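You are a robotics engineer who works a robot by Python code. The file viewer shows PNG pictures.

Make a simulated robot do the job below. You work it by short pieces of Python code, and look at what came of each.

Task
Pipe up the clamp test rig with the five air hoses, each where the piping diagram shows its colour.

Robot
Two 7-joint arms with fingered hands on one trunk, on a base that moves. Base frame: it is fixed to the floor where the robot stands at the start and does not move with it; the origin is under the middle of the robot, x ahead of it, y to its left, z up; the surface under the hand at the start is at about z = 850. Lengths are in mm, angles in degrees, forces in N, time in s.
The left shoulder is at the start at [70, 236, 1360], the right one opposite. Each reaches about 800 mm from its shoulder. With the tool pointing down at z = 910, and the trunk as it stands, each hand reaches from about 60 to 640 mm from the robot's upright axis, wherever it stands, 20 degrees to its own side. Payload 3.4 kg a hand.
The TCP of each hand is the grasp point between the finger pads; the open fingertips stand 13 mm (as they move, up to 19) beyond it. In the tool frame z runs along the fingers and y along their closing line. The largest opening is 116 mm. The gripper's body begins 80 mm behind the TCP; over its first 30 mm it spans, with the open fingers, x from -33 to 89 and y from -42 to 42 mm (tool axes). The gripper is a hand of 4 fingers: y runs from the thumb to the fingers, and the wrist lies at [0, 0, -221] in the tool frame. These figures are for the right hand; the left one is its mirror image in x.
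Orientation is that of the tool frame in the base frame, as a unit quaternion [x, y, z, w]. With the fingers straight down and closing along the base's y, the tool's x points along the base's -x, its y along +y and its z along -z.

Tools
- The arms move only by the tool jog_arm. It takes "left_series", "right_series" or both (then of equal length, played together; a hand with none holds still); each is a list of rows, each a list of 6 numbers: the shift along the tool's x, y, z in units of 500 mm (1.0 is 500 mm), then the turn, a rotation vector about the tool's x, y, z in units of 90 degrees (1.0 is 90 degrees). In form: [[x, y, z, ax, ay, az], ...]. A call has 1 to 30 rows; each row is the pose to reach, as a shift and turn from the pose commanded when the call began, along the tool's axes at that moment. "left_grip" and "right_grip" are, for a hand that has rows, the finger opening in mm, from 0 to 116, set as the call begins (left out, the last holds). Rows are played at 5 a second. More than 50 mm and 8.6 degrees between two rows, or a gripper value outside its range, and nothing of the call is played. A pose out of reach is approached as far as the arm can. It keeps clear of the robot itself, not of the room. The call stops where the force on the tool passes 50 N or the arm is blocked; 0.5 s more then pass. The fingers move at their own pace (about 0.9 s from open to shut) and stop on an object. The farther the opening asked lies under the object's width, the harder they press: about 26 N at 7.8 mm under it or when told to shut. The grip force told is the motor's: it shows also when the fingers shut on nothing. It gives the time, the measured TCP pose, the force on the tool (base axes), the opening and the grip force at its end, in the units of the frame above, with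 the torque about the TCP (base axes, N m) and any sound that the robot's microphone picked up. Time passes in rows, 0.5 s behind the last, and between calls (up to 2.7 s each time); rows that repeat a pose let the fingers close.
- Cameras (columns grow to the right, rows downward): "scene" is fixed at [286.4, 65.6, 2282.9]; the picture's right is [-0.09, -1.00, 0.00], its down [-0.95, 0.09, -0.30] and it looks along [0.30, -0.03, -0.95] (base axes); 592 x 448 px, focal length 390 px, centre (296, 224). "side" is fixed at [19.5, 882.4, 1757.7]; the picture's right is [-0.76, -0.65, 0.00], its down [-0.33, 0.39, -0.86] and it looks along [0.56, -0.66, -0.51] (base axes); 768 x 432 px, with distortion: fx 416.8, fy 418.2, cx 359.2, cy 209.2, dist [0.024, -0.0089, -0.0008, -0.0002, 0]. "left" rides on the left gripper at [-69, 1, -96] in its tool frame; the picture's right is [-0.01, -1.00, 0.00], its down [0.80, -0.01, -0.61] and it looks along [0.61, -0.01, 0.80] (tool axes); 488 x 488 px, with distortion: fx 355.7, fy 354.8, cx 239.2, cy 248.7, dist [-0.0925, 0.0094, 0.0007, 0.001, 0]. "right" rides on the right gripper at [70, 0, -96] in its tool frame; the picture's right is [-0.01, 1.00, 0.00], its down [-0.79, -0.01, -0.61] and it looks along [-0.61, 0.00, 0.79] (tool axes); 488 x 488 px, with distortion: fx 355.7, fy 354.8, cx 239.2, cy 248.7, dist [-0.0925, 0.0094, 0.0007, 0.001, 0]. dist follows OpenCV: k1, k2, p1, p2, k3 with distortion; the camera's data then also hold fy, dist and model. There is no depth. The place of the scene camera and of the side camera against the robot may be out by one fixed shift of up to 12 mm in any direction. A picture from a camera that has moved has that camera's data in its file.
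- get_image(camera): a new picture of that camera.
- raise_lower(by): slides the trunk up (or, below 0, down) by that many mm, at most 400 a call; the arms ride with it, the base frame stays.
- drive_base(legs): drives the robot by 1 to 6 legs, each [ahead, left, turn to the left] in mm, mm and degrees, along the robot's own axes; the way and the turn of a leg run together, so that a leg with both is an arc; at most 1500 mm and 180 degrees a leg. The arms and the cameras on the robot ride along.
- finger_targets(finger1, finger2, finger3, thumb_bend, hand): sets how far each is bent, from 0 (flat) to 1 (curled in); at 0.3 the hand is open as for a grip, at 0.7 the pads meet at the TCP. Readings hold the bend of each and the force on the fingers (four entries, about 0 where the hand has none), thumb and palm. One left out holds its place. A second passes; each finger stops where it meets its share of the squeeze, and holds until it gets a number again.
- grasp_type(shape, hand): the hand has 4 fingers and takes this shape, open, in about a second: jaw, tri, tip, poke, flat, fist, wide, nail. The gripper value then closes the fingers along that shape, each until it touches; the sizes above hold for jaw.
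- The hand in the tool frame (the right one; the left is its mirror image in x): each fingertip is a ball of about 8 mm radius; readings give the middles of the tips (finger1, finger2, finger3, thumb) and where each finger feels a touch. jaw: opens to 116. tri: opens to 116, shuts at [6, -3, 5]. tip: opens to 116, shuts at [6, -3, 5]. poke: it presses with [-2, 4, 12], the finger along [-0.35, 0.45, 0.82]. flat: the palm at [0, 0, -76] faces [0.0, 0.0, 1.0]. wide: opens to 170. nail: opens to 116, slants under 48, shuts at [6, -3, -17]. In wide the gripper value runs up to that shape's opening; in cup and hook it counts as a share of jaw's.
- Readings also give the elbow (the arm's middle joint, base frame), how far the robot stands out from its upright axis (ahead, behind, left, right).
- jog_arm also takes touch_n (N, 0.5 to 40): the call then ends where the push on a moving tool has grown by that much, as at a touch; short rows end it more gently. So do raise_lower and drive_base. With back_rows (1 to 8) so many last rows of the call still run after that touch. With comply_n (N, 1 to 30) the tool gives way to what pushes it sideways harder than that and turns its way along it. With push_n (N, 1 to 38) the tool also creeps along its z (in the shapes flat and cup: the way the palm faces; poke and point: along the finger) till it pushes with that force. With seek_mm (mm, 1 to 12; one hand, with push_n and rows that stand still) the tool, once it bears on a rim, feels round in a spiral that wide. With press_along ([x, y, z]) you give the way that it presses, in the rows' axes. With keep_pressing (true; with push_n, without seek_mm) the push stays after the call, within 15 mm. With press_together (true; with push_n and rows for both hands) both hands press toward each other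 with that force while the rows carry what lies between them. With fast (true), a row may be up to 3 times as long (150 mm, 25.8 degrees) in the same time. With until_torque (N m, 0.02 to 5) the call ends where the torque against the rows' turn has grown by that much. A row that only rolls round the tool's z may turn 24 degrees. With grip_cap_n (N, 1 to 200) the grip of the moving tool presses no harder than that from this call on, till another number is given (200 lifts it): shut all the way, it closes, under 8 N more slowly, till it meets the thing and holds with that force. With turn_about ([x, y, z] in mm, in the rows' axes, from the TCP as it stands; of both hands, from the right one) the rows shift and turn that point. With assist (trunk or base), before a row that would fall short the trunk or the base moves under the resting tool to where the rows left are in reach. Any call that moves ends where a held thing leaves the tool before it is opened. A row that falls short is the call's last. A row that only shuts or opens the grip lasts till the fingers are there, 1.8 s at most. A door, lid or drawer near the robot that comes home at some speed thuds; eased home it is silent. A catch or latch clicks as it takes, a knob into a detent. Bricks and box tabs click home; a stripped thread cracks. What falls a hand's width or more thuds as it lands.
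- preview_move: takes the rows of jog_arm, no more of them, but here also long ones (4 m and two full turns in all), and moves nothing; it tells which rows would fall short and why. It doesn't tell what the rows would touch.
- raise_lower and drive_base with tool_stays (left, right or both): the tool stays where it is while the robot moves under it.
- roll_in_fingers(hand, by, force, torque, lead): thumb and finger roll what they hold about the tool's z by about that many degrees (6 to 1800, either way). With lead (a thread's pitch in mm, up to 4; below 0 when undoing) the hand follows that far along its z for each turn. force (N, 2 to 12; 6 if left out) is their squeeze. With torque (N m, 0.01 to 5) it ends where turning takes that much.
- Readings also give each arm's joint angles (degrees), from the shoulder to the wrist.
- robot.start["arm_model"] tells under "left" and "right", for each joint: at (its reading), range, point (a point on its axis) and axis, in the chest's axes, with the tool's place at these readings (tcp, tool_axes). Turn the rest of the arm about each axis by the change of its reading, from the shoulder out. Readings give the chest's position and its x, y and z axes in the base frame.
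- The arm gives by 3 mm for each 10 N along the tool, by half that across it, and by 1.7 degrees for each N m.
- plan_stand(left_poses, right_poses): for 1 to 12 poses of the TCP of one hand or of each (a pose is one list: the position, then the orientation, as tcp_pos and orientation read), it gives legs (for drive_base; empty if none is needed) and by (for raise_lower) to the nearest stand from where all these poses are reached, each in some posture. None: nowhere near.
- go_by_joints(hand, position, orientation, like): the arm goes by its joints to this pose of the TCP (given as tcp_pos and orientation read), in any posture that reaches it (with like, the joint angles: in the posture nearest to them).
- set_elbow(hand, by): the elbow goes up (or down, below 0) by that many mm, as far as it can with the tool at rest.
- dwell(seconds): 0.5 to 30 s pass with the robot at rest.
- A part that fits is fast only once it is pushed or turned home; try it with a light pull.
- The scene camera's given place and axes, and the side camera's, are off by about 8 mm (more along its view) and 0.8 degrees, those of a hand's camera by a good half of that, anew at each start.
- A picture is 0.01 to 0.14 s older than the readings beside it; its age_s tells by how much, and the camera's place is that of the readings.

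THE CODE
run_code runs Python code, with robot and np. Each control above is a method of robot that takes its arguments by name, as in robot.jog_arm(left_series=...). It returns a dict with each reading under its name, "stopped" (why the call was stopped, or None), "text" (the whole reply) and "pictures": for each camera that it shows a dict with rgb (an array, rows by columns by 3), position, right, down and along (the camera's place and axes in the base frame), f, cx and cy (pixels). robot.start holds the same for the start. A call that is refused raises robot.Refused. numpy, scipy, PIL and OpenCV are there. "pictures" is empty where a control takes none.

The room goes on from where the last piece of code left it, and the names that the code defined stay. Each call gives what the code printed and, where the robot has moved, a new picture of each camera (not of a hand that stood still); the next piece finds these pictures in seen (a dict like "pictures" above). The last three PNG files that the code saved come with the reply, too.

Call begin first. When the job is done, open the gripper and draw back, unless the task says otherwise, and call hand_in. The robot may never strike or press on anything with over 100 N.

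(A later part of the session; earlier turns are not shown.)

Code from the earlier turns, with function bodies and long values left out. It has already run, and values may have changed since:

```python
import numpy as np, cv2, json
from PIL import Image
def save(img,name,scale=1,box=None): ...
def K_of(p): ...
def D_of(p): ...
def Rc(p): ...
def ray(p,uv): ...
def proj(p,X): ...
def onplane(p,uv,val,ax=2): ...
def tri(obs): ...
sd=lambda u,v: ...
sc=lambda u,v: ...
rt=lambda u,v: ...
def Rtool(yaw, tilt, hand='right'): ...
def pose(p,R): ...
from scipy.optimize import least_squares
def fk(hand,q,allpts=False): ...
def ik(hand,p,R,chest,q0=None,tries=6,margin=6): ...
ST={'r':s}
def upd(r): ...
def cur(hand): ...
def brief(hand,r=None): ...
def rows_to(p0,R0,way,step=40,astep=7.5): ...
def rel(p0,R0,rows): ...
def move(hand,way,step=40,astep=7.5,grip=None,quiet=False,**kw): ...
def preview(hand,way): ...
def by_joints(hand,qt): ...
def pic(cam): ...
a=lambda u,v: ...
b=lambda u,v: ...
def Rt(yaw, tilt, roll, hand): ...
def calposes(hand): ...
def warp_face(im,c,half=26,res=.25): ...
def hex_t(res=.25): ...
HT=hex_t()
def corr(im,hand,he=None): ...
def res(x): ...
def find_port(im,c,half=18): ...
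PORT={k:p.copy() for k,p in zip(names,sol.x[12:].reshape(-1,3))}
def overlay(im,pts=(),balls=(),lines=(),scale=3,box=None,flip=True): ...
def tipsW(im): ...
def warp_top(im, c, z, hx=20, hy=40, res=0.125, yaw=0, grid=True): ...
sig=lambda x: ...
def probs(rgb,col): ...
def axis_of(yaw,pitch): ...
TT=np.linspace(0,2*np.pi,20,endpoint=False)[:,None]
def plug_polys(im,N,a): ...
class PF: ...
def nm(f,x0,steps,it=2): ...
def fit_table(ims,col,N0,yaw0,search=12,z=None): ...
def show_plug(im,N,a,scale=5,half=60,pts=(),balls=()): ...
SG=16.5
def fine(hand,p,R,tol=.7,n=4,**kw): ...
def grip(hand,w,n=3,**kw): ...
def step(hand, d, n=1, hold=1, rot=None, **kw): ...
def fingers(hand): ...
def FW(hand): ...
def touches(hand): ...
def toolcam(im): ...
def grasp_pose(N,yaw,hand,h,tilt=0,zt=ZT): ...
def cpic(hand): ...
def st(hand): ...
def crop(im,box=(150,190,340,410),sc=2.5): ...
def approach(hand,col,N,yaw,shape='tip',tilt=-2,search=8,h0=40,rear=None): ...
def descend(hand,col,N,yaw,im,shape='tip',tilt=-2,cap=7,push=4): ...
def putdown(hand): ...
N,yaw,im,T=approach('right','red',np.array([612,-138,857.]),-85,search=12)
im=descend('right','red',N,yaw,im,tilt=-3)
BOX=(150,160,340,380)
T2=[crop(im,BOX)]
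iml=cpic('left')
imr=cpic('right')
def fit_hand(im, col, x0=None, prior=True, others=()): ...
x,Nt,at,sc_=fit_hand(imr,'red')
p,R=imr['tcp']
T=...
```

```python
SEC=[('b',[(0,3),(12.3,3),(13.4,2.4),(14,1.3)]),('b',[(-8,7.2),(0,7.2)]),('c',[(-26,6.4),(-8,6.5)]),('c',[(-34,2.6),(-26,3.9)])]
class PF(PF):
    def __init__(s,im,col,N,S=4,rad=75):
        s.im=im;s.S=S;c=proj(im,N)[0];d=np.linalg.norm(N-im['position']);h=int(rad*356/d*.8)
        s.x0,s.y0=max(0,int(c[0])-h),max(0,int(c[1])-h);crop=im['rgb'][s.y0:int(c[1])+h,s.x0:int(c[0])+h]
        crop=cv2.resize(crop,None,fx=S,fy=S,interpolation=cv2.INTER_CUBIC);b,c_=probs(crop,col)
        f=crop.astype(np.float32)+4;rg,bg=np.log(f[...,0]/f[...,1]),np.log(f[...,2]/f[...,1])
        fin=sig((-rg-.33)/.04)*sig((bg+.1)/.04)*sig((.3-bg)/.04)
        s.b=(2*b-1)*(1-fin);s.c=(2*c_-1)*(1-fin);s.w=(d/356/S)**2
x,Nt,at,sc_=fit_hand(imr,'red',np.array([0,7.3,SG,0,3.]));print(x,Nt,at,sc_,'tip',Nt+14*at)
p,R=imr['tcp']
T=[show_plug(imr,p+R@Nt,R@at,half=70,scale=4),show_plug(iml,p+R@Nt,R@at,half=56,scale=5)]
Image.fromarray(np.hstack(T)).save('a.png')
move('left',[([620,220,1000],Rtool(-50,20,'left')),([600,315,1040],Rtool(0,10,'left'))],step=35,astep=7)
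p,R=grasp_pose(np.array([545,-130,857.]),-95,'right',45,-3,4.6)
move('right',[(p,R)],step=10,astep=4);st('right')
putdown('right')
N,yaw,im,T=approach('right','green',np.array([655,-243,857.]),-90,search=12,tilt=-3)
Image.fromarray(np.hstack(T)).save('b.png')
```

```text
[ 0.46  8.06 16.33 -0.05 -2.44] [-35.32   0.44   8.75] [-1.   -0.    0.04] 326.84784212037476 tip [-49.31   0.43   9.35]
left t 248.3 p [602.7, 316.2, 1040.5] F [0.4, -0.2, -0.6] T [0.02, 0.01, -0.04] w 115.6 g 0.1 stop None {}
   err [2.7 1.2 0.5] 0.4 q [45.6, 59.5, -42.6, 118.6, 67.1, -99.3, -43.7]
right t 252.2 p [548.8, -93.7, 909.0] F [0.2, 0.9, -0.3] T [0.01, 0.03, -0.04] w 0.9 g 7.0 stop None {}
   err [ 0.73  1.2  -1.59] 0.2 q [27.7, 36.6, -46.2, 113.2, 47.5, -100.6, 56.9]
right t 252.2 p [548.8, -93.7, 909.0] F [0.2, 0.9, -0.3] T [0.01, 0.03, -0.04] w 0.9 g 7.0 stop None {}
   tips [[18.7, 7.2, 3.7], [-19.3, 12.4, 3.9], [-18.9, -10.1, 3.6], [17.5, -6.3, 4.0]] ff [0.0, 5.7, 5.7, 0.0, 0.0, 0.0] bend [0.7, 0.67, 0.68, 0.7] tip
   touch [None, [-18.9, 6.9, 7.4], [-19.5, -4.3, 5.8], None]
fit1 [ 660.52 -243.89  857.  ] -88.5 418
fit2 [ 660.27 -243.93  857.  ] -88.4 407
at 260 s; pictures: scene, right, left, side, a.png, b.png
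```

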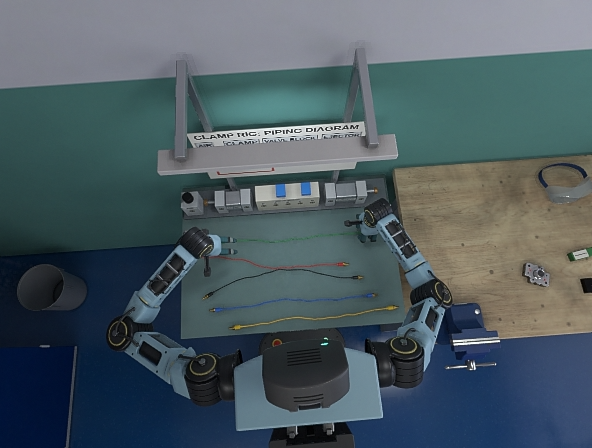

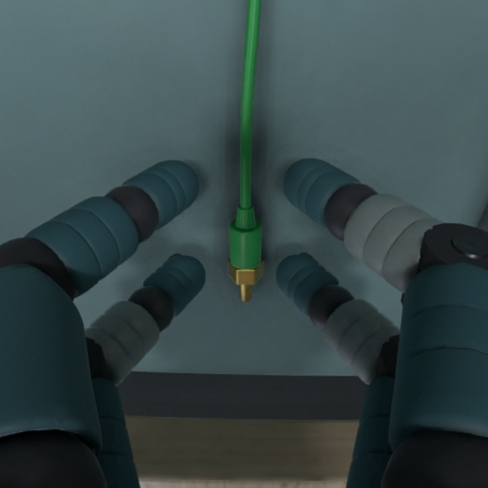

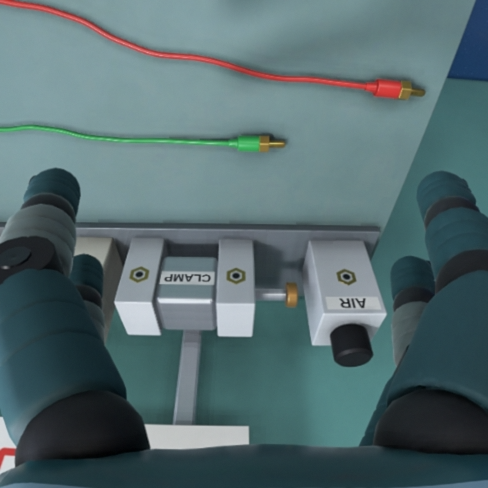

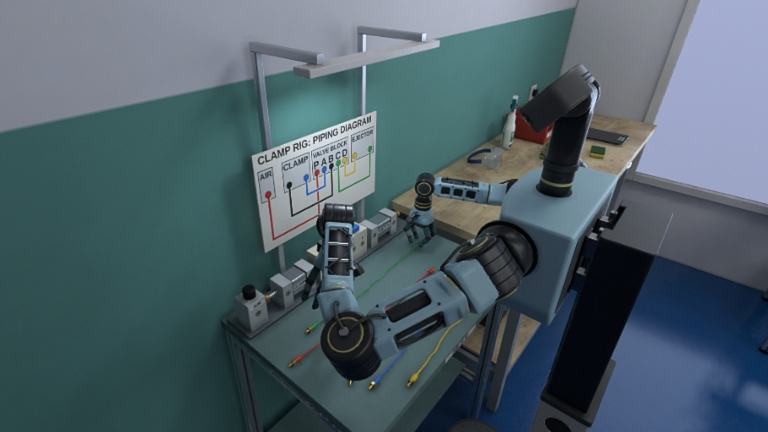

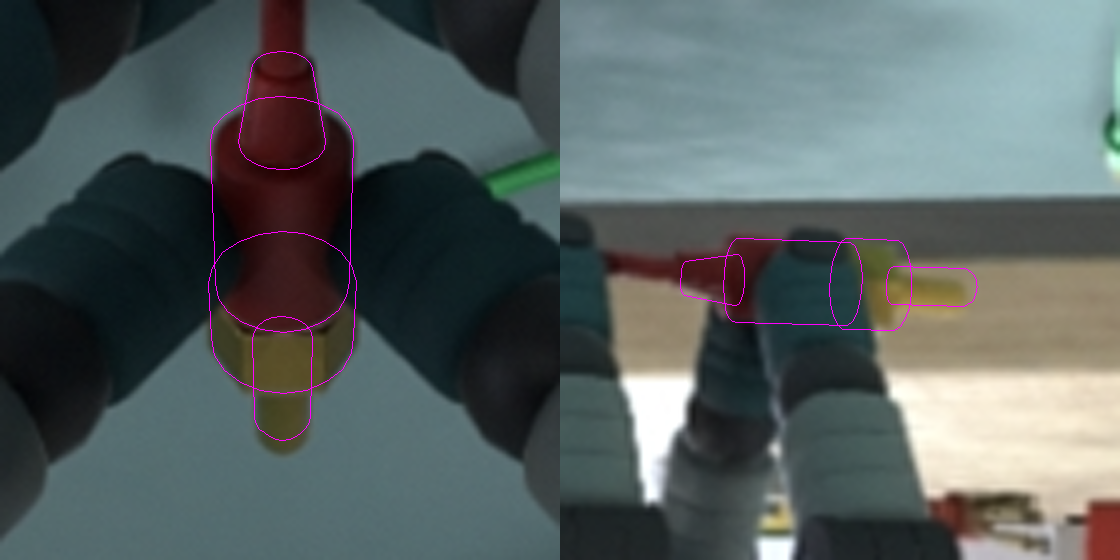

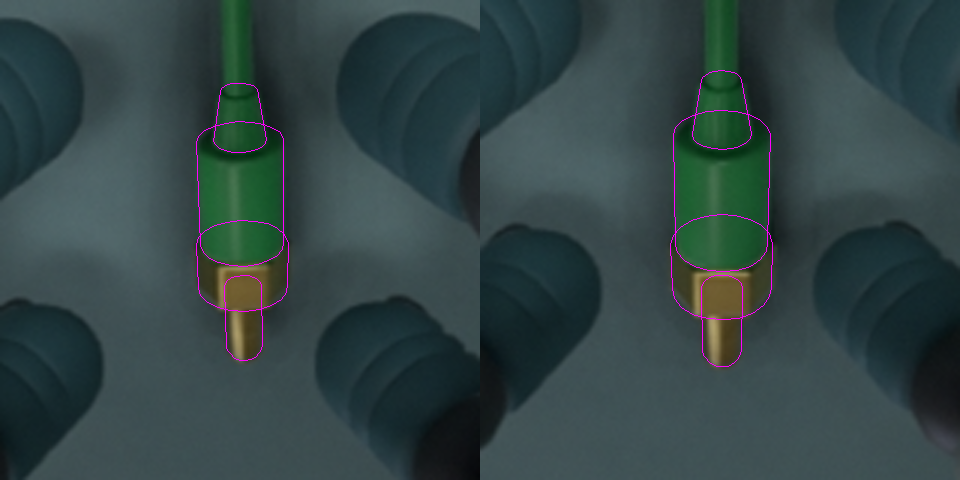

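```python
def meas_tip(im,col,Nt,at):
    # sub-pixel end of nipple and columns of nipple and nut, near where the model (tool frame) has them
    tc=toolcam(im);S=6;c=proj(tc,Nt+at*11)[0];x0,y0=int(c[0])-26,int(c[1])-44
    cr=cv2.resize(im['rgb'][y0:y0+70,x0:x0+52],None,fx=S,fy=S,interpolation=cv2.INTER_CUBIC)
    f=cr.astype(np.float32);y=(f[...,0]-f[...,2]*1.0)/(f.sum(2)/3+12)
    m=(y>.12)&(f[...,0]<f[...,1]*1.6)&(f[...,0]>f[...,1]*.85)
    m=cv2.morphologyEx(m.astype(np.uint8),cv2.MORPH_CLOSE,np.ones((9,9),np.uint8))
    n,lab,stt,_=cv2.connectedComponentsWithStats(m);k=1+np.argmax(stt[1:,4]);m=lab==k
    rows=np.where(m.sum(1)>S*3)[0];vb=rows.max()
    seg=m[vb-8*S:vb-3*S];uu=np.array([np.where(r_)[0][[0,-1]].mean() for r_ in seg if r_.any()]).mean()
    w=m.sum(1);wr=np.where(w>w.max()*.9)[0];un=np.mean([np.where(m[r_])[0][[0,-1]].mean() for r_ in wr])
    back=lambda u,o:(u+.5)/S-.5+o
    return back(vb,y0),back(uu,x0),back(un,x0)
def model_t(hand,x):
    f=FW(hand);a=np.array([f*np.cos(np.radians(x[4]))*np.cos(np.radians(x[3])),np.sin(np.radians(x[3]))*np.cos(np.radians(x[4])),-np.sin(np.radians(x[4]))])
    return np.array([19*f,x[0],x[1]])+a*x[2],a
def feat(tc,N,a):
    u=np.cross(a,[0,0,1]);u/=np.linalg.norm(u);v=np.cross(a,u);ring=np.cos(TT)*u+np.sin(TT)*v
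    X=np.vstack([N+a*s_+ring*r_ for s_,r_ in SEC[0][1]]);return np.array([proj(tc,X)[:,1].max()-.2,proj(tc,N+a*11)[0,0],proj(tc,N-a*4)[0,0]])
def solve_hand(im,col,x0,sd):
    hand=im['hand'];m=np.array(meas_tip(im,col,*model_t(hand,x0)));tc=toolcam(im)
    r=least_squares(lambda x:np.r_[(feat(tc,*model_t(hand,x))-m)/[.3,.3,.4],(x-x0)/sd],x0)
    N,a=model_t(hand,r.x);print('meas',m,'x',r.x,'tip',N+14*a);return r.x
def show_hand(im,x,**kw):
    N,a=model_t(im['hand'],x);p,R=im['tcp'];return show_plug(im,p+R@N,R@a,**kw)
def table_x(im,tilt=-3): 
    p,R=im['tcp'];pitch=np.degrees(np.arcsin(-(R[:,0]*FW(im['hand']))[2]))
    return np.array([0,7.2,SG,0,pitch])
im=descend('right','green',N,yaw,im,tilt=-3)
X=solve_hand(im,'green',table_x(im),np.array([2,.01,3,5,.01]));T=[show_hand(im,X,half=65,scale=4)]
step('right',[0,0,16],2,0);step('right',[0,8,42],6,0)
YAW=-0.8
def ins_pose(hand,port,X,gap,tilt=-2,roll=0,dyz=(0,0),yaw=None):
    N,a=model_t(hand,X);R=Rt(YAW if yaw is None else yaw,tilt,roll,hand)
    return PORT[port]-axis_of(YAW,0)*gap+np.r_[0,dyz]-R@(N+14*a),R
p,R=ins_pose('right','ER',X,25)
move('right',[([670,-195,925],Rtool(-40,-2)),(p+[-10,0,3],R),(p,R)],step=10,astep=4);st('right')
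im=cpic('right');X=solve_hand(im,'green',X,np.array([1,.4,.3,3,2.5]));T.append(show_hand(im,X,half=65,scale=4,pts=[PORT['ER']]))
f=find_port(im,PORT['ER']);print(f)
Image.fromarray(np.hstack(T)).save('a.png')
```

```text
d [  1.71   0.97 -11.98] rot [ 0.28 -0.24  0.14]
right t 262.6 p [658.2, -207.4, 865.4] F [-0.3, -0.6, 1.6] T [-0.08, 0.01, -0.01] w 25.4 g 0.1 stop stopped in row 8 (right hand): the force on the tool changed by as much as was asked; the commanded pose now lies on the row's line, as far along as the tool got {}
right t 263.5 p [658.0, -207.6, 865.6] F [-1.3, 1.4, 4.8] T [-0.07, 0.09, -0.02] w 25.4 g 0.0 stop None {}
   tips [[18.7, 21.2, 5.1], [-19.5, 20.2, 4.5], [-18.8, -19.8, 4.4], [18.2, -20.0, 4.8]] ff [0.0, 0.0, 4.3, 0.1, 0.0, 0.0] bend [0.61, 0.61, 0.62, 0.61] tip
   touch [None, None, [-23.3, -21.5, 13.4], None]
right t 266.5 p [658.0, -207.9, 865.7] F [-0.6, -0.4, 4.0] T [-0.13, -0.03, 0.03] w 1.0 g 7.3 stop None {}
   tips [[19.7, 7.2, 4.5], [-19.1, 10.5, 5.5], [-18.8, -11.9, 5.4], [18.0, -6.4, 3.1]] ff [0.1, 9.3, 8.6, 0.0, 0.0, 0.0] bend [0.71, 0.68, 0.67, 0.7] tip
   touch [None, [-20.3, 6.7, 8.1], [-19.4, -6.8, 7.2], None]
meas [331.75 238.92 239.46] x [-0.32  7.2  16.92 -1.3   3.01] tip [-49.87  -1.02   5.58]
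right t 274.6 p [698.9, -206.5, 920.4] F [0.9, 0.4, -0.2] T [-0.02, -0.04, -0.01] w 0.9 g 7.3 stop None {}
   err [0.76 1.61 0.64] 0.2 q [53.4, 34.5, -53.9, 70.7, 58.8, -93.4, -63.1]
right t 274.6 p [698.9, -206.5, 920.4] F [0.9, 0.4, -0.2] T [-0.02, -0.04, -0.01] w 0.9 g 7.3 stop None {}
   tips [[19.7, 7.2, 4.5], [-18.6, 11.8, 5.8], [-18.8, -11.9, 5.4], [18.3, -5.8, 4.0]] ff [0.1, 6.8, 6.7, 0.0, 0.0, 0.1] bend [0.71, 0.68, 0.68, 0.71] tip
   touch [None, [-19.0, 6.9, 5.9], [-19.6, -5.5, 5.0], None]
meas [328.92 239.95 239.77] x [-0.41  7.34 16.85 -0.22  0.31] tip [-49.85  -0.53   7.17]
(array([237.39, 364.63]), 0.9294556379318237, array([ 772.76, -210.17,  912.94]))
at 275 s; pictures: scene, right, side, a.png
```

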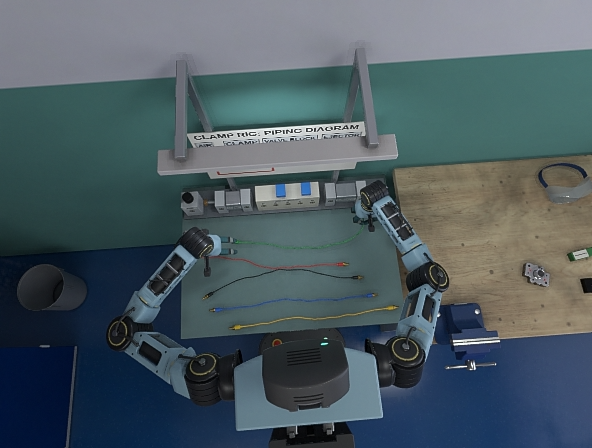

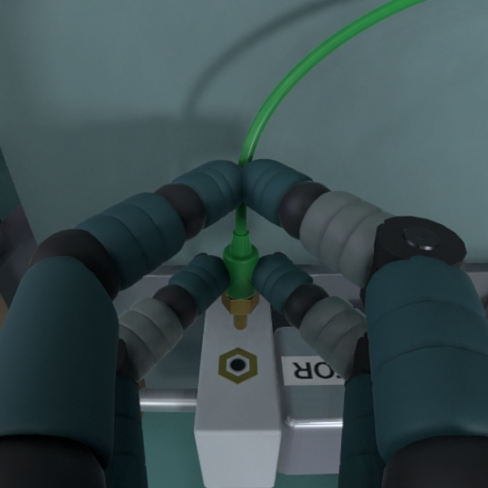

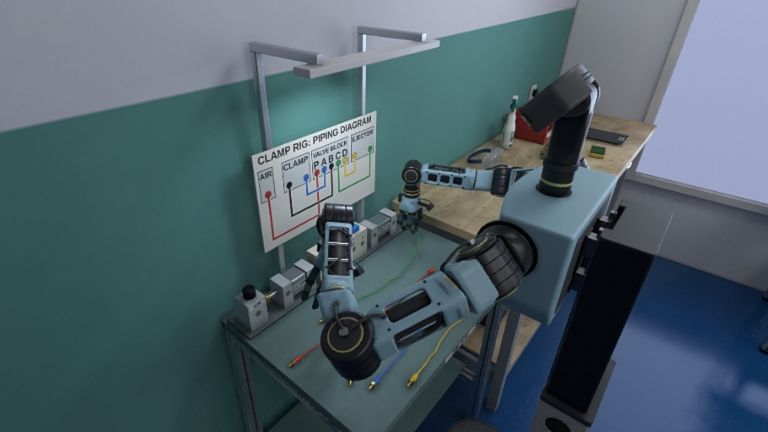

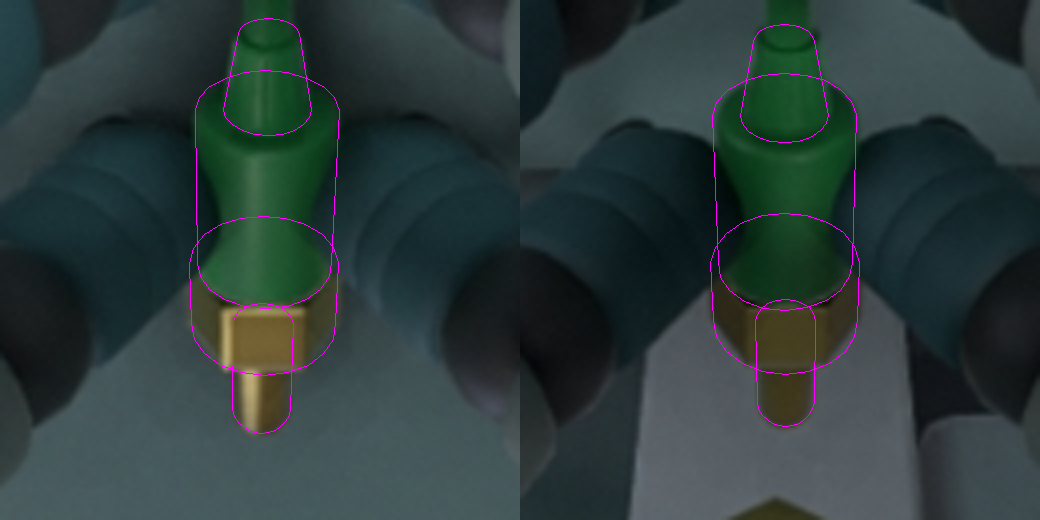

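```python
def find_port(im,c,half=16,top=False):
    w,g=warp_face(im,c,half);t=HT;mask=np.ones_like(t)
    if top:
        gg=np.arange(-11,11+1e-6,.25);Yg,Zg=np.meshgrid(gg,-gg)
        mask=((Zg>4.2)|((np.abs(Yg)>4.5)&(Zg>top))).astype(np.float32)
    m=cv2.matchTemplate(w[...,2].astype(np.float32),t,cv2.TM_CCOEFF_NORMED,mask=mask);m[~np.isfinite(m)]=0
    _,sc_,_,(i,j)=cv2.minMaxLoc(m);o=HT.shape[0]//2
    X=np.array([c[0],c[1]-g[i+o],c[2]-g[j+o]])
    return proj(im,X)[0],sc_,X
AX=axis_of(YAW,0)
def look(hand,port,X,top=False):
    im=cpic(hand);_,sc_,Pd=find_port(im,PORT[port],top=top);p,R=im['tcp'];N,a=model_t(hand,X);tip=p+R@(N+14*a)
    d=Pd-tip;gap=d@AX;off=d-gap*AX;aw=R@a
    print('look',port,'score',round(sc_,2),'port-map',Pd-PORT[port],'gap',round(gap,2),'off',off[1:],'yaw/pitch',round(np.degrees(np.arctan2(aw[1],aw[0])),1),round(np.degrees(np.arcsin(aw[2])),1))
    return im,Pd,gap,off
def showp(im,X,Pd):
    t=np.linspace(0,2*np.pi,7)+np.pi/2;hexp=[Pd+9.6*np.array([0,np.cos(a),np.sin(a)]) for a in t]
    c=proj(im,Pd)[0].astype(int);box=(c[0]-50,c[1]-70,c[0]+50,c[1]+30)
    N,a=model_t(im['hand'],X);p,R=im['tcp']
    return overlay(im,pts=[Pd,p+R@(N+14*a)],lines=[hexp],scale=5,box=box)
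p,R=ins_pose('right','ER',X,13,tilt=0);move('right',[(p,R)],step=6)
im,Pd,gap,off=look('right','ER',X);T=[showp(im,X,Pd)]
step('right',off+AX*(gap-3),3,2)
im,Pd,gap,off=look('right','ER',X,top=1);T.append(showp(im,X,Pd))
Image.fromarray(np.hstack(T)).save('a.png')
```

```text
right t 275.6 p [709.8, -209.7, 920.2] F [0.5, 0.6, 0.2] T [-0.02, 0.01, -0.02] w 0.9 g 7.0 stop None {}
   err [-0.12 -0.94  0.59] 0.1 q [53.7, 34.2, -53.7, 69.4, 57.8, -91.2, -64.0]
look ER score 0.9 port-map [ 0.   -0.75  0.75] gap 12.97 off [1.   0.53] yaw/pitch -1.0 0.3
look ER score 0.96 port-map [0.   0.75 0.75] gap 3.48 off [0.15 0.76] yaw/pitch -1.0 0.3
at 277 s; pictures: scene, right, side, a.png
```

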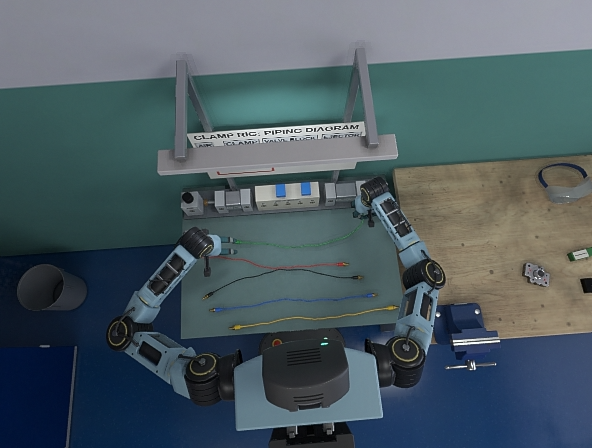

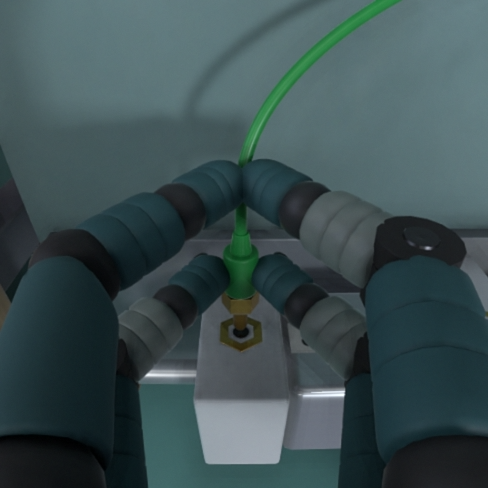

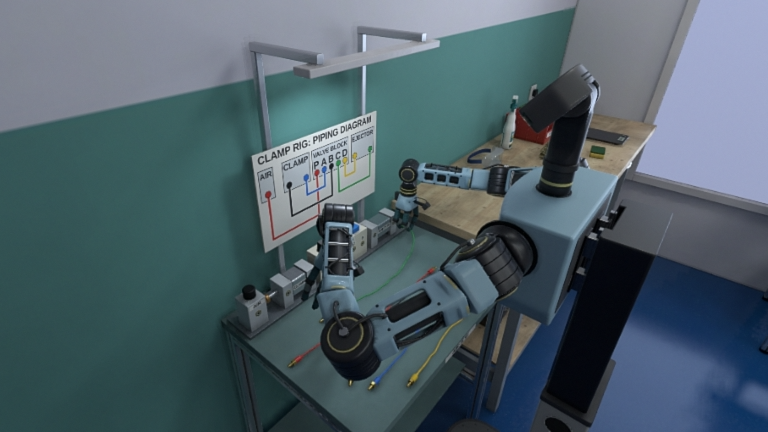

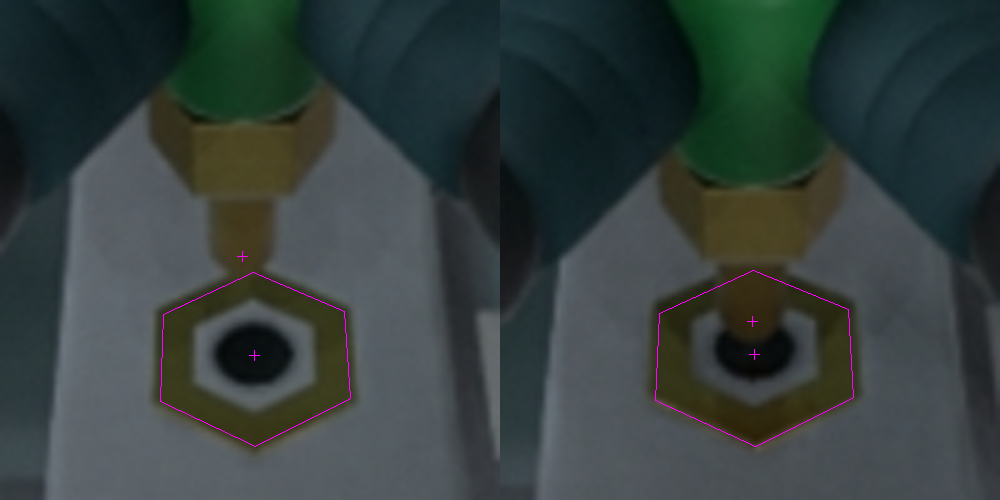

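```python
def sounds(r):
    L=[l for l in r['text'].split('\n') if any(w in l.lower() for w in('sound','click','heard','micro','thud'))]
    if L:print('   SOUND',L)
step('right',[0,0.1,0.6],1,1)
r=step('right',AX*14,14,1,touch_n=3);st('right');sounds(r)
im,Pd,gap,off=look('right','ER',X,top=1)
Image.fromarray(showp(im,X,Pd)).save('a.png')
```

```text
right t 280.4 p [733.4, -208.2, 920.2] F [1.0, 0.8, -0.6] T [0.01, 0.01, 0.01] w 0.0 g 6.8 stop None {}
   tips [[18.6, 5.5, 4.3], [-18.9, 5.8, 2.4], [-19.6, -5.2, 2.9], [17.0, -5.0, 3.7]] ff [0.0, 0.1, 0.0, 0.0, 0.0, 0.0] bend [0.71, 0.71, 0.71, 0.71] tip
   touch [None, [-20.0, 5.6, 6.3], [-18.6, -5.8, 5.2], None]
look ER score 0.94 port-map [0.  0.  1.5] gap -10.56 off [-0.26  0.77] yaw/pitch -1.0 0.3
at 281 s; pictures: scene, right, side, a.png
```

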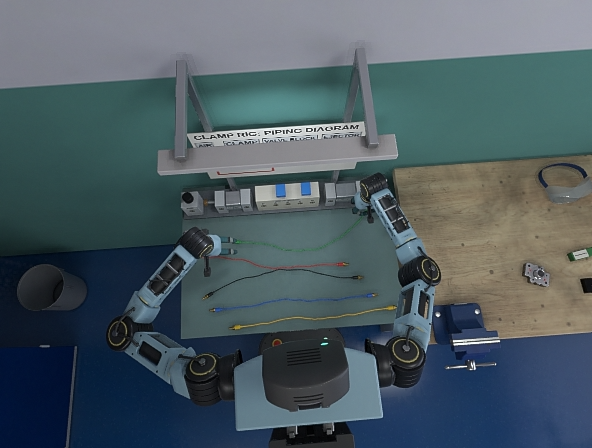

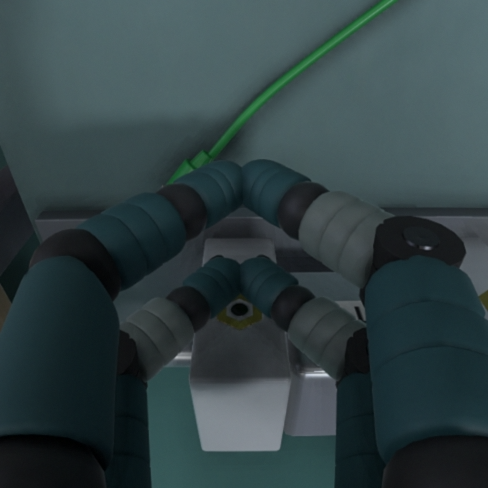

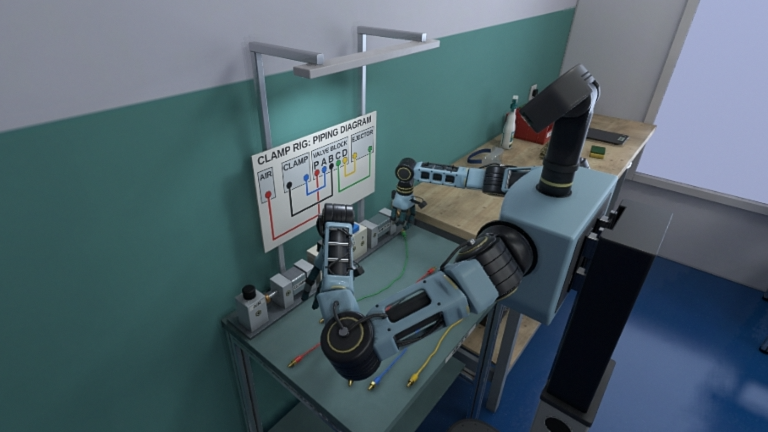

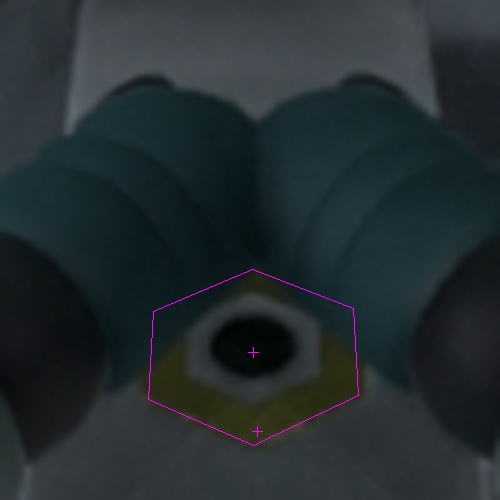

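```python
step('right',[-50,0,15],4);grip('right',60,3)
move('right',[([680,-210,935],Rtool(-35,0))])
im=cpic('right')
N,yaw,sc_=fit_table([im],'green',[748,-238],-45,16);print(N,yaw,sc_)
Image.fromarray(show_plug(im,N,axis_of(yaw,0),half=100,scale=3)).save('a.png')
def Rd(yaw,tilt,hand,roll=0):
    # 'dart' attitude: fingers lean forward by tilt, camera on top
    return Rt(yaw,tilt,roll,hand)@np.diag([-1,-1,1.])
np.set_printoptions(precision=0)
for cz in (1150,1250):
  ch=np.array([152,55,cz])
  for hand,p,yw in (('right',[750,-210,912],0),('right',[750,60,912],0),('right',[750,150,912],0),('right',[640,-210,860],0),('right',[600,-100,860],-45),('right',[545,-120,860],-90),('left',[545,-120,860],-90),('left',[430,-220,860],-90),('right',[668,320,860],90),('right',[430,340,860],90)):
    q,e=ik(hand,p,Rd(yw,62,hand),ch,tries=4);pts=fk(hand,q,True)[2]
    print(cz,hand,p,yw,q,round(e),pts[3]+ch)
np.set_printoptions(precision=2)
```

```text
right t 285.7 p [679.6, -212.4, 934.7] F [0.2, 0.0, -0.5] T [0.0, 0.01, -0.02] w 59.5 g 0.1 stop None {}
   err [-0.4 -2.4 -0.3] 0.3 q [48.5, 38.8, -48.9, 81.2, 57.3, -95.7, -26.2]
[ 746.86 -255.29  857.  ] -55.30665262278008 372.90738959908566
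1150 right [750, -210, 912] 0 [  8.  28. -11. 114.   8. -57. 115.] 0 [ 284. -305.  913.]
1150 right [750, 60, 912] 0 [ 27.  -1. -45.  95. -26. -71. 138.] 0 [ 363. -156.  917.]
1150 right [750, 150, 912] 0 [ 37. -13. -54.  76. -29. -73. 149.] 0 [391. -99. 951.]
1150 right [640, -210, 860] 0 [-21.  29.  -4. 131.  -1. -47. 120.] 0 [ 161. -311.  915.]
1150 right [600, -100, 860] -45 [ -1.  -3. -40. 111. -66. -95. 158.] 0 [ 235. -147.  878.]
1150 right [545, -120, 860] -90 [  97.   -3. -133.   88.   96. -109.  -95.] 0 [ 492. -147. 1166.]
1150 left [545, -120, 860] -90 [ 34.  14. -60.  95.  72. -48.  49.] 0 [383. 331. 933.]
1150 left [430, -220, 860] -90 [ 27.   0. -72.  98.  43. -45.  73.] 0 [352. 265. 911.]
1150 right [668, 320, 860] 90 [ 67. -17. -89.  29. 137. -41.   9.] 1 [ 453.  -74. 1052.]
1150 right [430, 340, 860] 90 [ 28.  -2. -73.  96.  42. -44.  73.] 0 [ 354. -146.  913.]
1250 right [750, -210, 912] 0 [  3.  26. -15. 102.   0. -40. 119.] 0 [ 261. -293. 1002.]
1250 right [750, 60, 912] 0 [ 20.  -3. -44.  82. -36. -56. 147.] 0 [ 333. -149. 1002.]
1250 right [750, 150, 912] 0 [ 32. -14. -55.  61. -38. -60. 160.] 0 [ 370.  -92. 1038.]
1250 right [640, -210, 860] 0 [-22.  23.  -8. 114. -12. -30. 124.] 0 [ 152. -285. 1004.]
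1250 right [600, -100, 860] -45 [ -8.  -9. -33.  94. 107.  79.  -8.] 0 [ 205. -125.  981.]
1250 right [545, -120, 860] -90 [  77.   -4. -132.   71.   80. -109.  -98.] 0 [ 479. -140. 1169.]
1250 left [545, -120, 860] -90 [ 25.   8. -57.  78.  77. -44.  27.] 0 [ 349.  305. 1008.]
1250 left [430, -220, 860] -90 [ 14.  -3. -66.  81.  50. -37.  46.] 0 [298. 249. 990.]
1250 right [668, 320, 860] 90 [ 57. -17. -90.  25. 140. -36.  -4.] 34 [ 432.  -74. 1112.]
1250 right [430, 340, 860] 90 [ 16.  -5. -68.  79.  50. -35.  48.] 0 [ 306. -133.  994.]
at 286 s; pictures: scene, right, side, a.png
```

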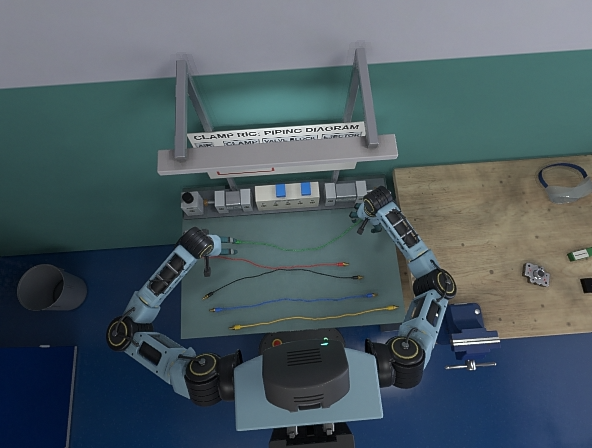

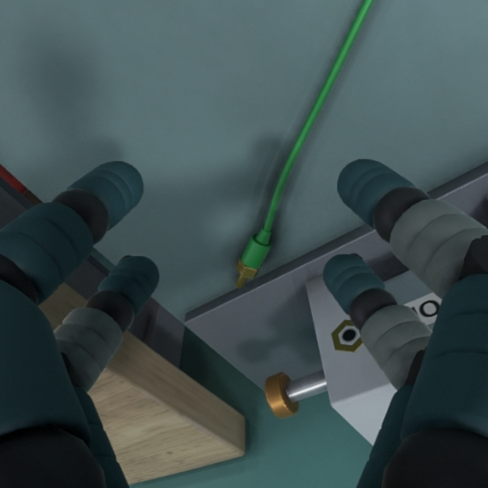

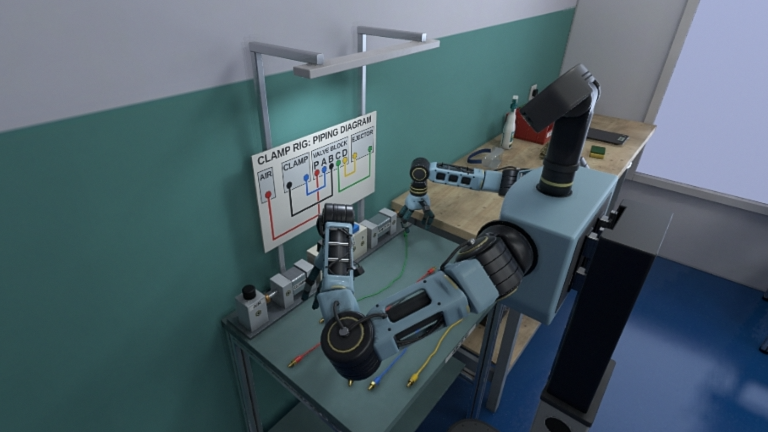

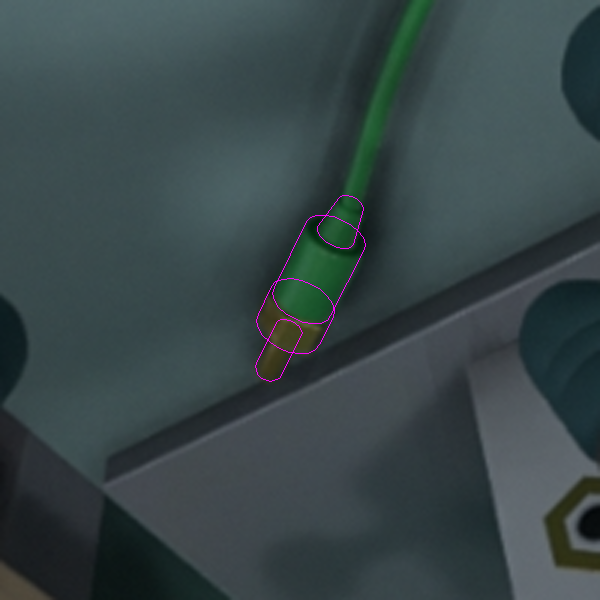

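```python
print('plate top edge',onplane(im,(186,321),860),onplane(im,(488,172),860),'bottom',onplane(im,(186,315),850.5))
def hose_pts(im,col,z=853,near=None,rad=200):
    _,c=probs(im['rgb'],col);v,u=np.where(c>.7)
    n=cv2.undistortPoints(np.c_[u,v].astype(float)[:,None],K_of(im),D_of(im))[:,0];d=np.c_[n,np.ones(len(n))]@Rc(im).T
    X=im['position']+d*((z-im['position'][2])/d[:,2])[:,None]
    return X
H=hose_pts(im,'green');dd=np.linalg.norm(H[:,:2]-N[:2],axis=1)
hp={s_:H[np.abs(dd-s_)<2].mean(0) for s_ in (45,55,65,75,85,93,105,120)};print(hp)
a=hp[55]-hp[93];yw=np.degrees(np.arctan2(a[1],a[0]));print(yw)
grip('right',16,4)
c=(hp[55]+hp[93])/2;R=Rtool(yw,0)
move('right',[(np.r_[c[:2],900],R),(np.r_[c[:2],872],R)],step=12)
im=cpic('right')
```

```text
plate top edge [ 759.28 -315.05  860.  ] [ 762.87 -109.89  860.  ] bottom [ 761.91 -318.72  850.5 ]
{45: array([ 720.5 , -218.79,  853.  ]), 55: array([ 713.59, -211.55,  853.  ]), 65: array([ 707.16, -203.84,  853.  ]), 75: array([ 701.16, -195.83,  853.  ]), 85: array([ 695.45, -187.6 ,  853.  ]), 93: array([ 691.04, -180.93,  853.  ]), 105: array([ 684.39, -170.9 ,  853.  ]), 120: array([ 675.94, -158.49,  853.  ])}
-53.627293697069874
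right t 289.7 p [703.1, -195.7, 872.1] F [0.3, -0.1, -0.4] T [-0.01, 0.0, 0.01] w 15.9 g 0.1 stop None {}
   err [0.79 0.54 0.1 ] 0.4 q [47.1, 29.7, -49.5, 66.5, 50.7, -87.6, -12.2]
at 290 s; pictures: scene, right, side
```

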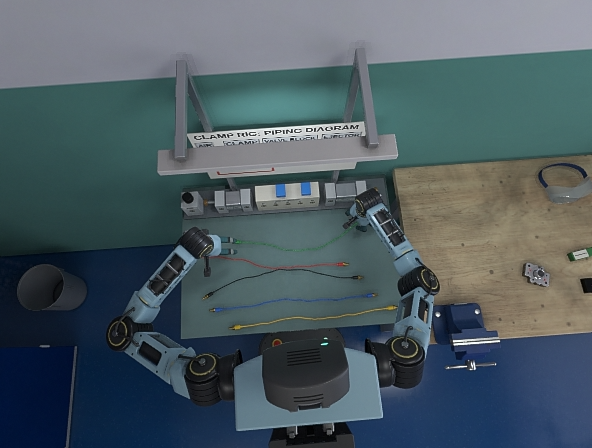

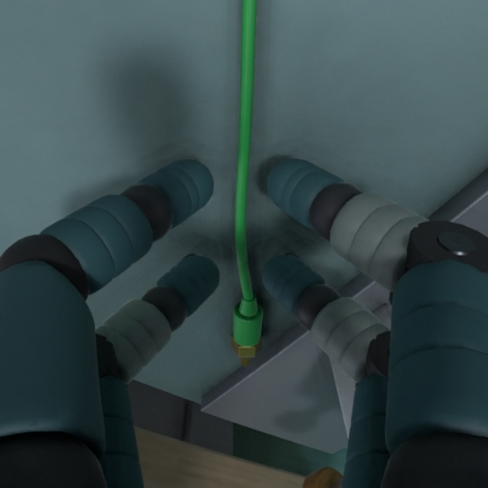

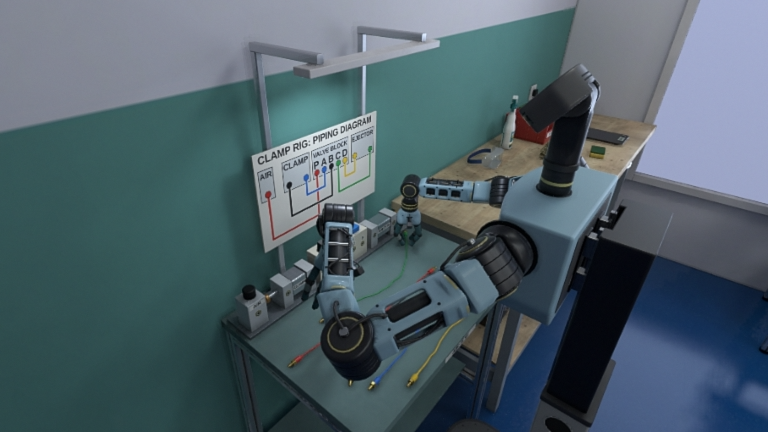

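```python
r=step('right',[0,0,-12],9,0,touch_n=3)
upd(robot.jog_arm(right_series=[[0]*6]*3,push_n=3))
upd(robot.jog_arm(right_series=[[0]*6]*8,right_grip=0,push_n=2,grip_cap_n=20));st('right')
step('right',[0,0,10],2,0);im1=cpic('right')
p,R=cur('right')
move('right',[([665,-180,880],Rtool(-45,0)),([625,-200,885],Rtool(10,0))],step=10,astep=4);st('right')
im2=cpic('right');save(np.hstack([im1['rgb'],im2['rgb']]),'a.png',1)
```

```text
right t 295.2 p [703.4, -194.9, 866.0] F [0.1, 0.0, 4.2] T [0.04, 0.01, 0.01] w 0.1 g 20.3 stop None {}
   tips [[18.0, 7.3, 5.6], [-19.0, 5.2, 5.9], [-19.2, -7.9, 6.1], [17.4, -1.3, 5.2]] ff [0.0, 0.0, 0.0, 0.1, 0.0, 0.1] bend [0.7, 0.71, 0.7, 0.7] tip
   touch [None, None, None, [20.8, -16.3, 14.2]]
right t 300.6 p [625.7, -198.7, 885.4] F [-0.4, 0.4, -0.3] T [-0.03, -0.01, 0.01] w 0.1 g 19.7 stop None {}
   err [0.7 1.3 0.4] 0.3 q [41.3, 46.0, -55.1, 92.9, 58.4, -87.6, -62.6]
right t 300.6 p [625.7, -198.7, 885.4] F [-0.4, 0.4, -0.3] T [-0.03, -0.01, 0.01] w 0.1 g 19.7 stop None {}
   tips [[18.0, 7.3, 5.6], [-19.0, 5.2, 5.9], [-19.2, -7.9, 6.1], [17.4, -1.3, 5.2]] ff [0.0, 0.0, 0.1, 0.0, 0.1, 0.0] bend [0.7, 0.71, 0.7, 0.7] tip
   touch [None, None, None, [20.8, -16.3, 14.2]]
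at 301 s; pictures: scene, right, side, a.png
```

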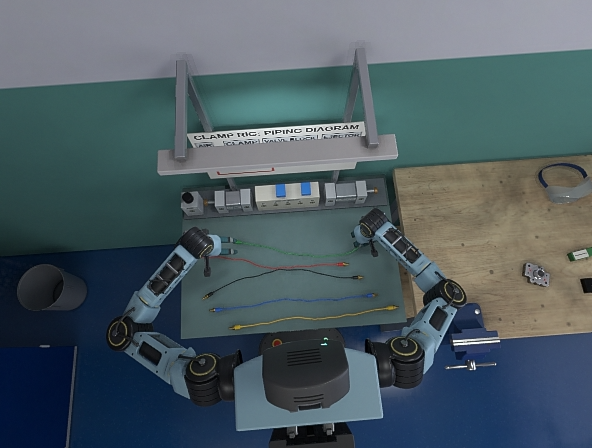

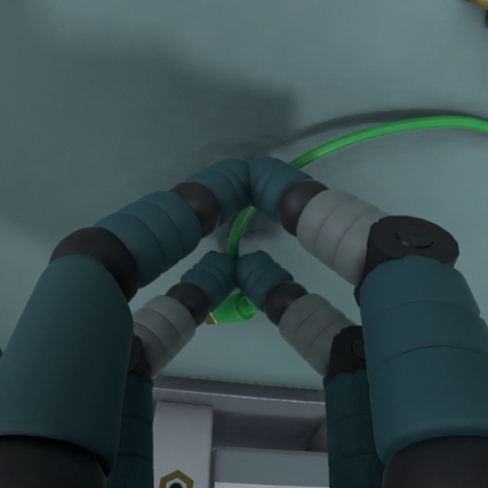

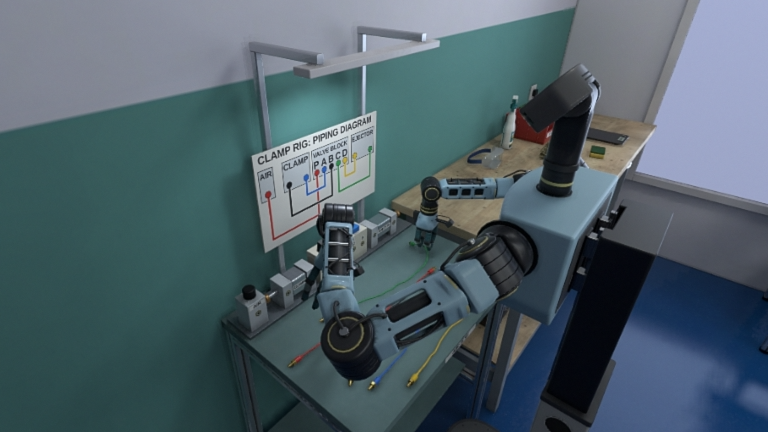

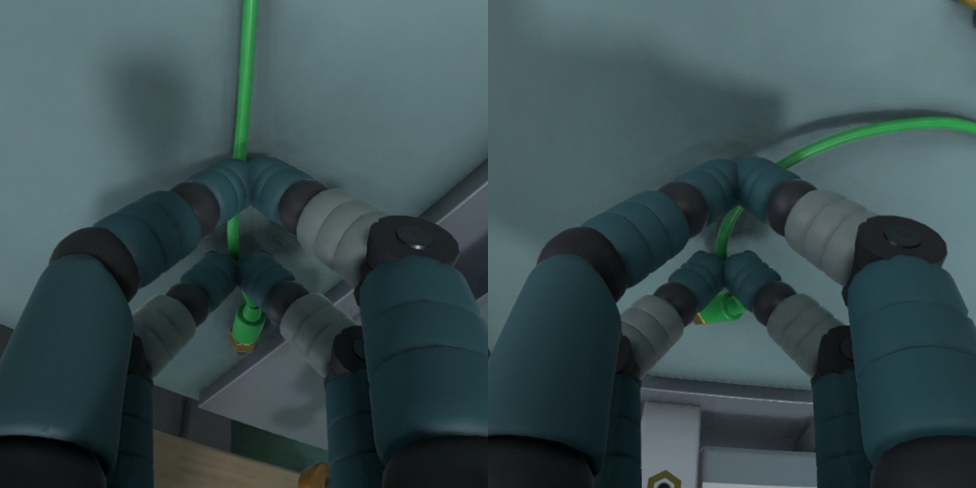

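```python
move('right',[([650,-195,920],Rtool(10,0))],step=10);im1=cpic('right')
move('right',[([660,-195,895],Rtool(10,0)),([628,-198,868],Rtool(10,0))],step=8);im2=cpic('right')
grip('right',25,4);step('right',[0,0,50],3)
im=cpic('right');save(np.hstack([im1['rgb'],im2['rgb'],im['rgb']]),'a.png',1)
```

```text
right t 304.9 p [649.8, -195.2, 920.0] F [0.6, 0.6, -0.7] T [0.01, 0.01, 0.04] w 0.1 g 20.0 stop None {}
   err [-0.2 -0.2  0. ] 0.3 q [46.7, 43.2, -54.0, 89.5, 60.1, -92.5, -64.6]
right t 308.3 p [627.4, -198.8, 867.1] F [0.8, 0.1, -0.1] T [0.01, 0.0, 0.01] w 0.1 g 20.0 stop None {}
   err [-0.6 -0.8 -0.9] 0.3 q [40.5, 44.4, -55.8, 90.2, 56.6, -85.7, -63.5]
at 312 s; pictures: scene, right, side, a.png
```

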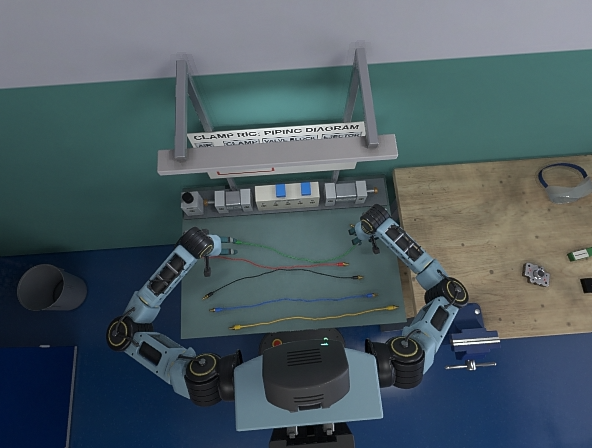

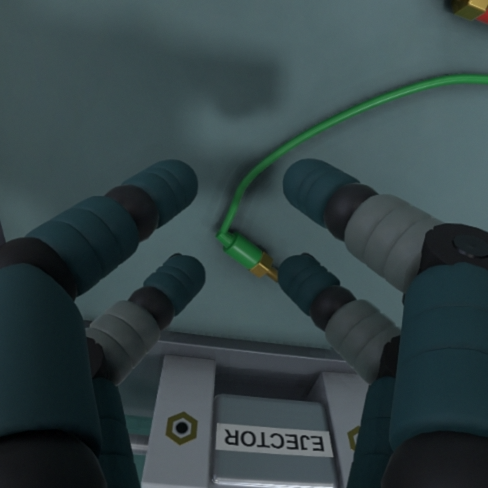

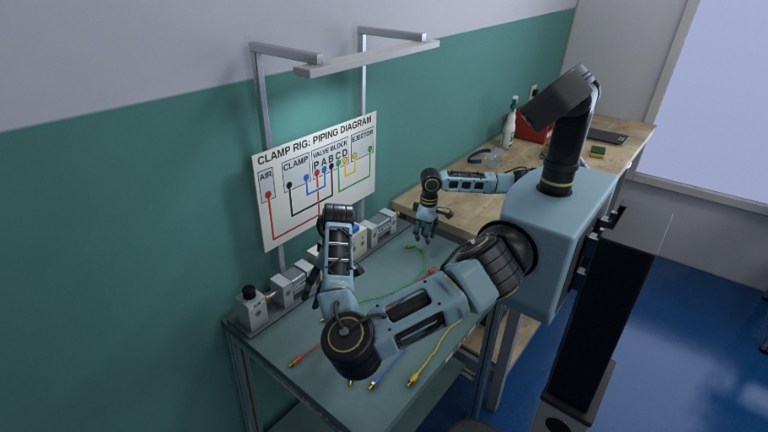

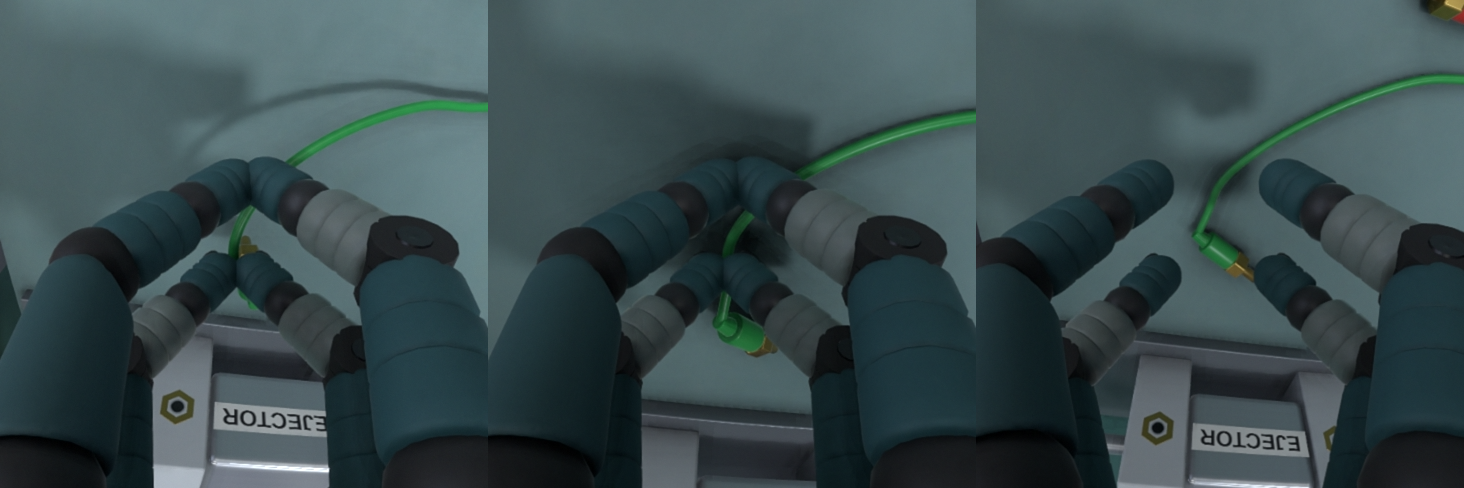

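```python
a_=onplane(im,(224,238),857);b_=onplane(im,(275,277),857);yw=np.degrees(np.arctan2(*(b_-a_)[1::-1]));N0=b_-axis_of(yw,0)*14;print(N0,yw)
N,yaw,im,T=approach('right','green',N0,yw,search=8,tilt=-3)
Image.fromarray(np.hstack(T)).save('a.png')
```

```text
[ 686.96 -179.09  857.  ] 55.53021539211261
fit1 [ 687.85 -175.71  857.  ] 55.7 395
fit2 [ 687.71 -175.77  857.  ] 55.8 399
at 315 s; pictures: scene, right, side, a.png
```

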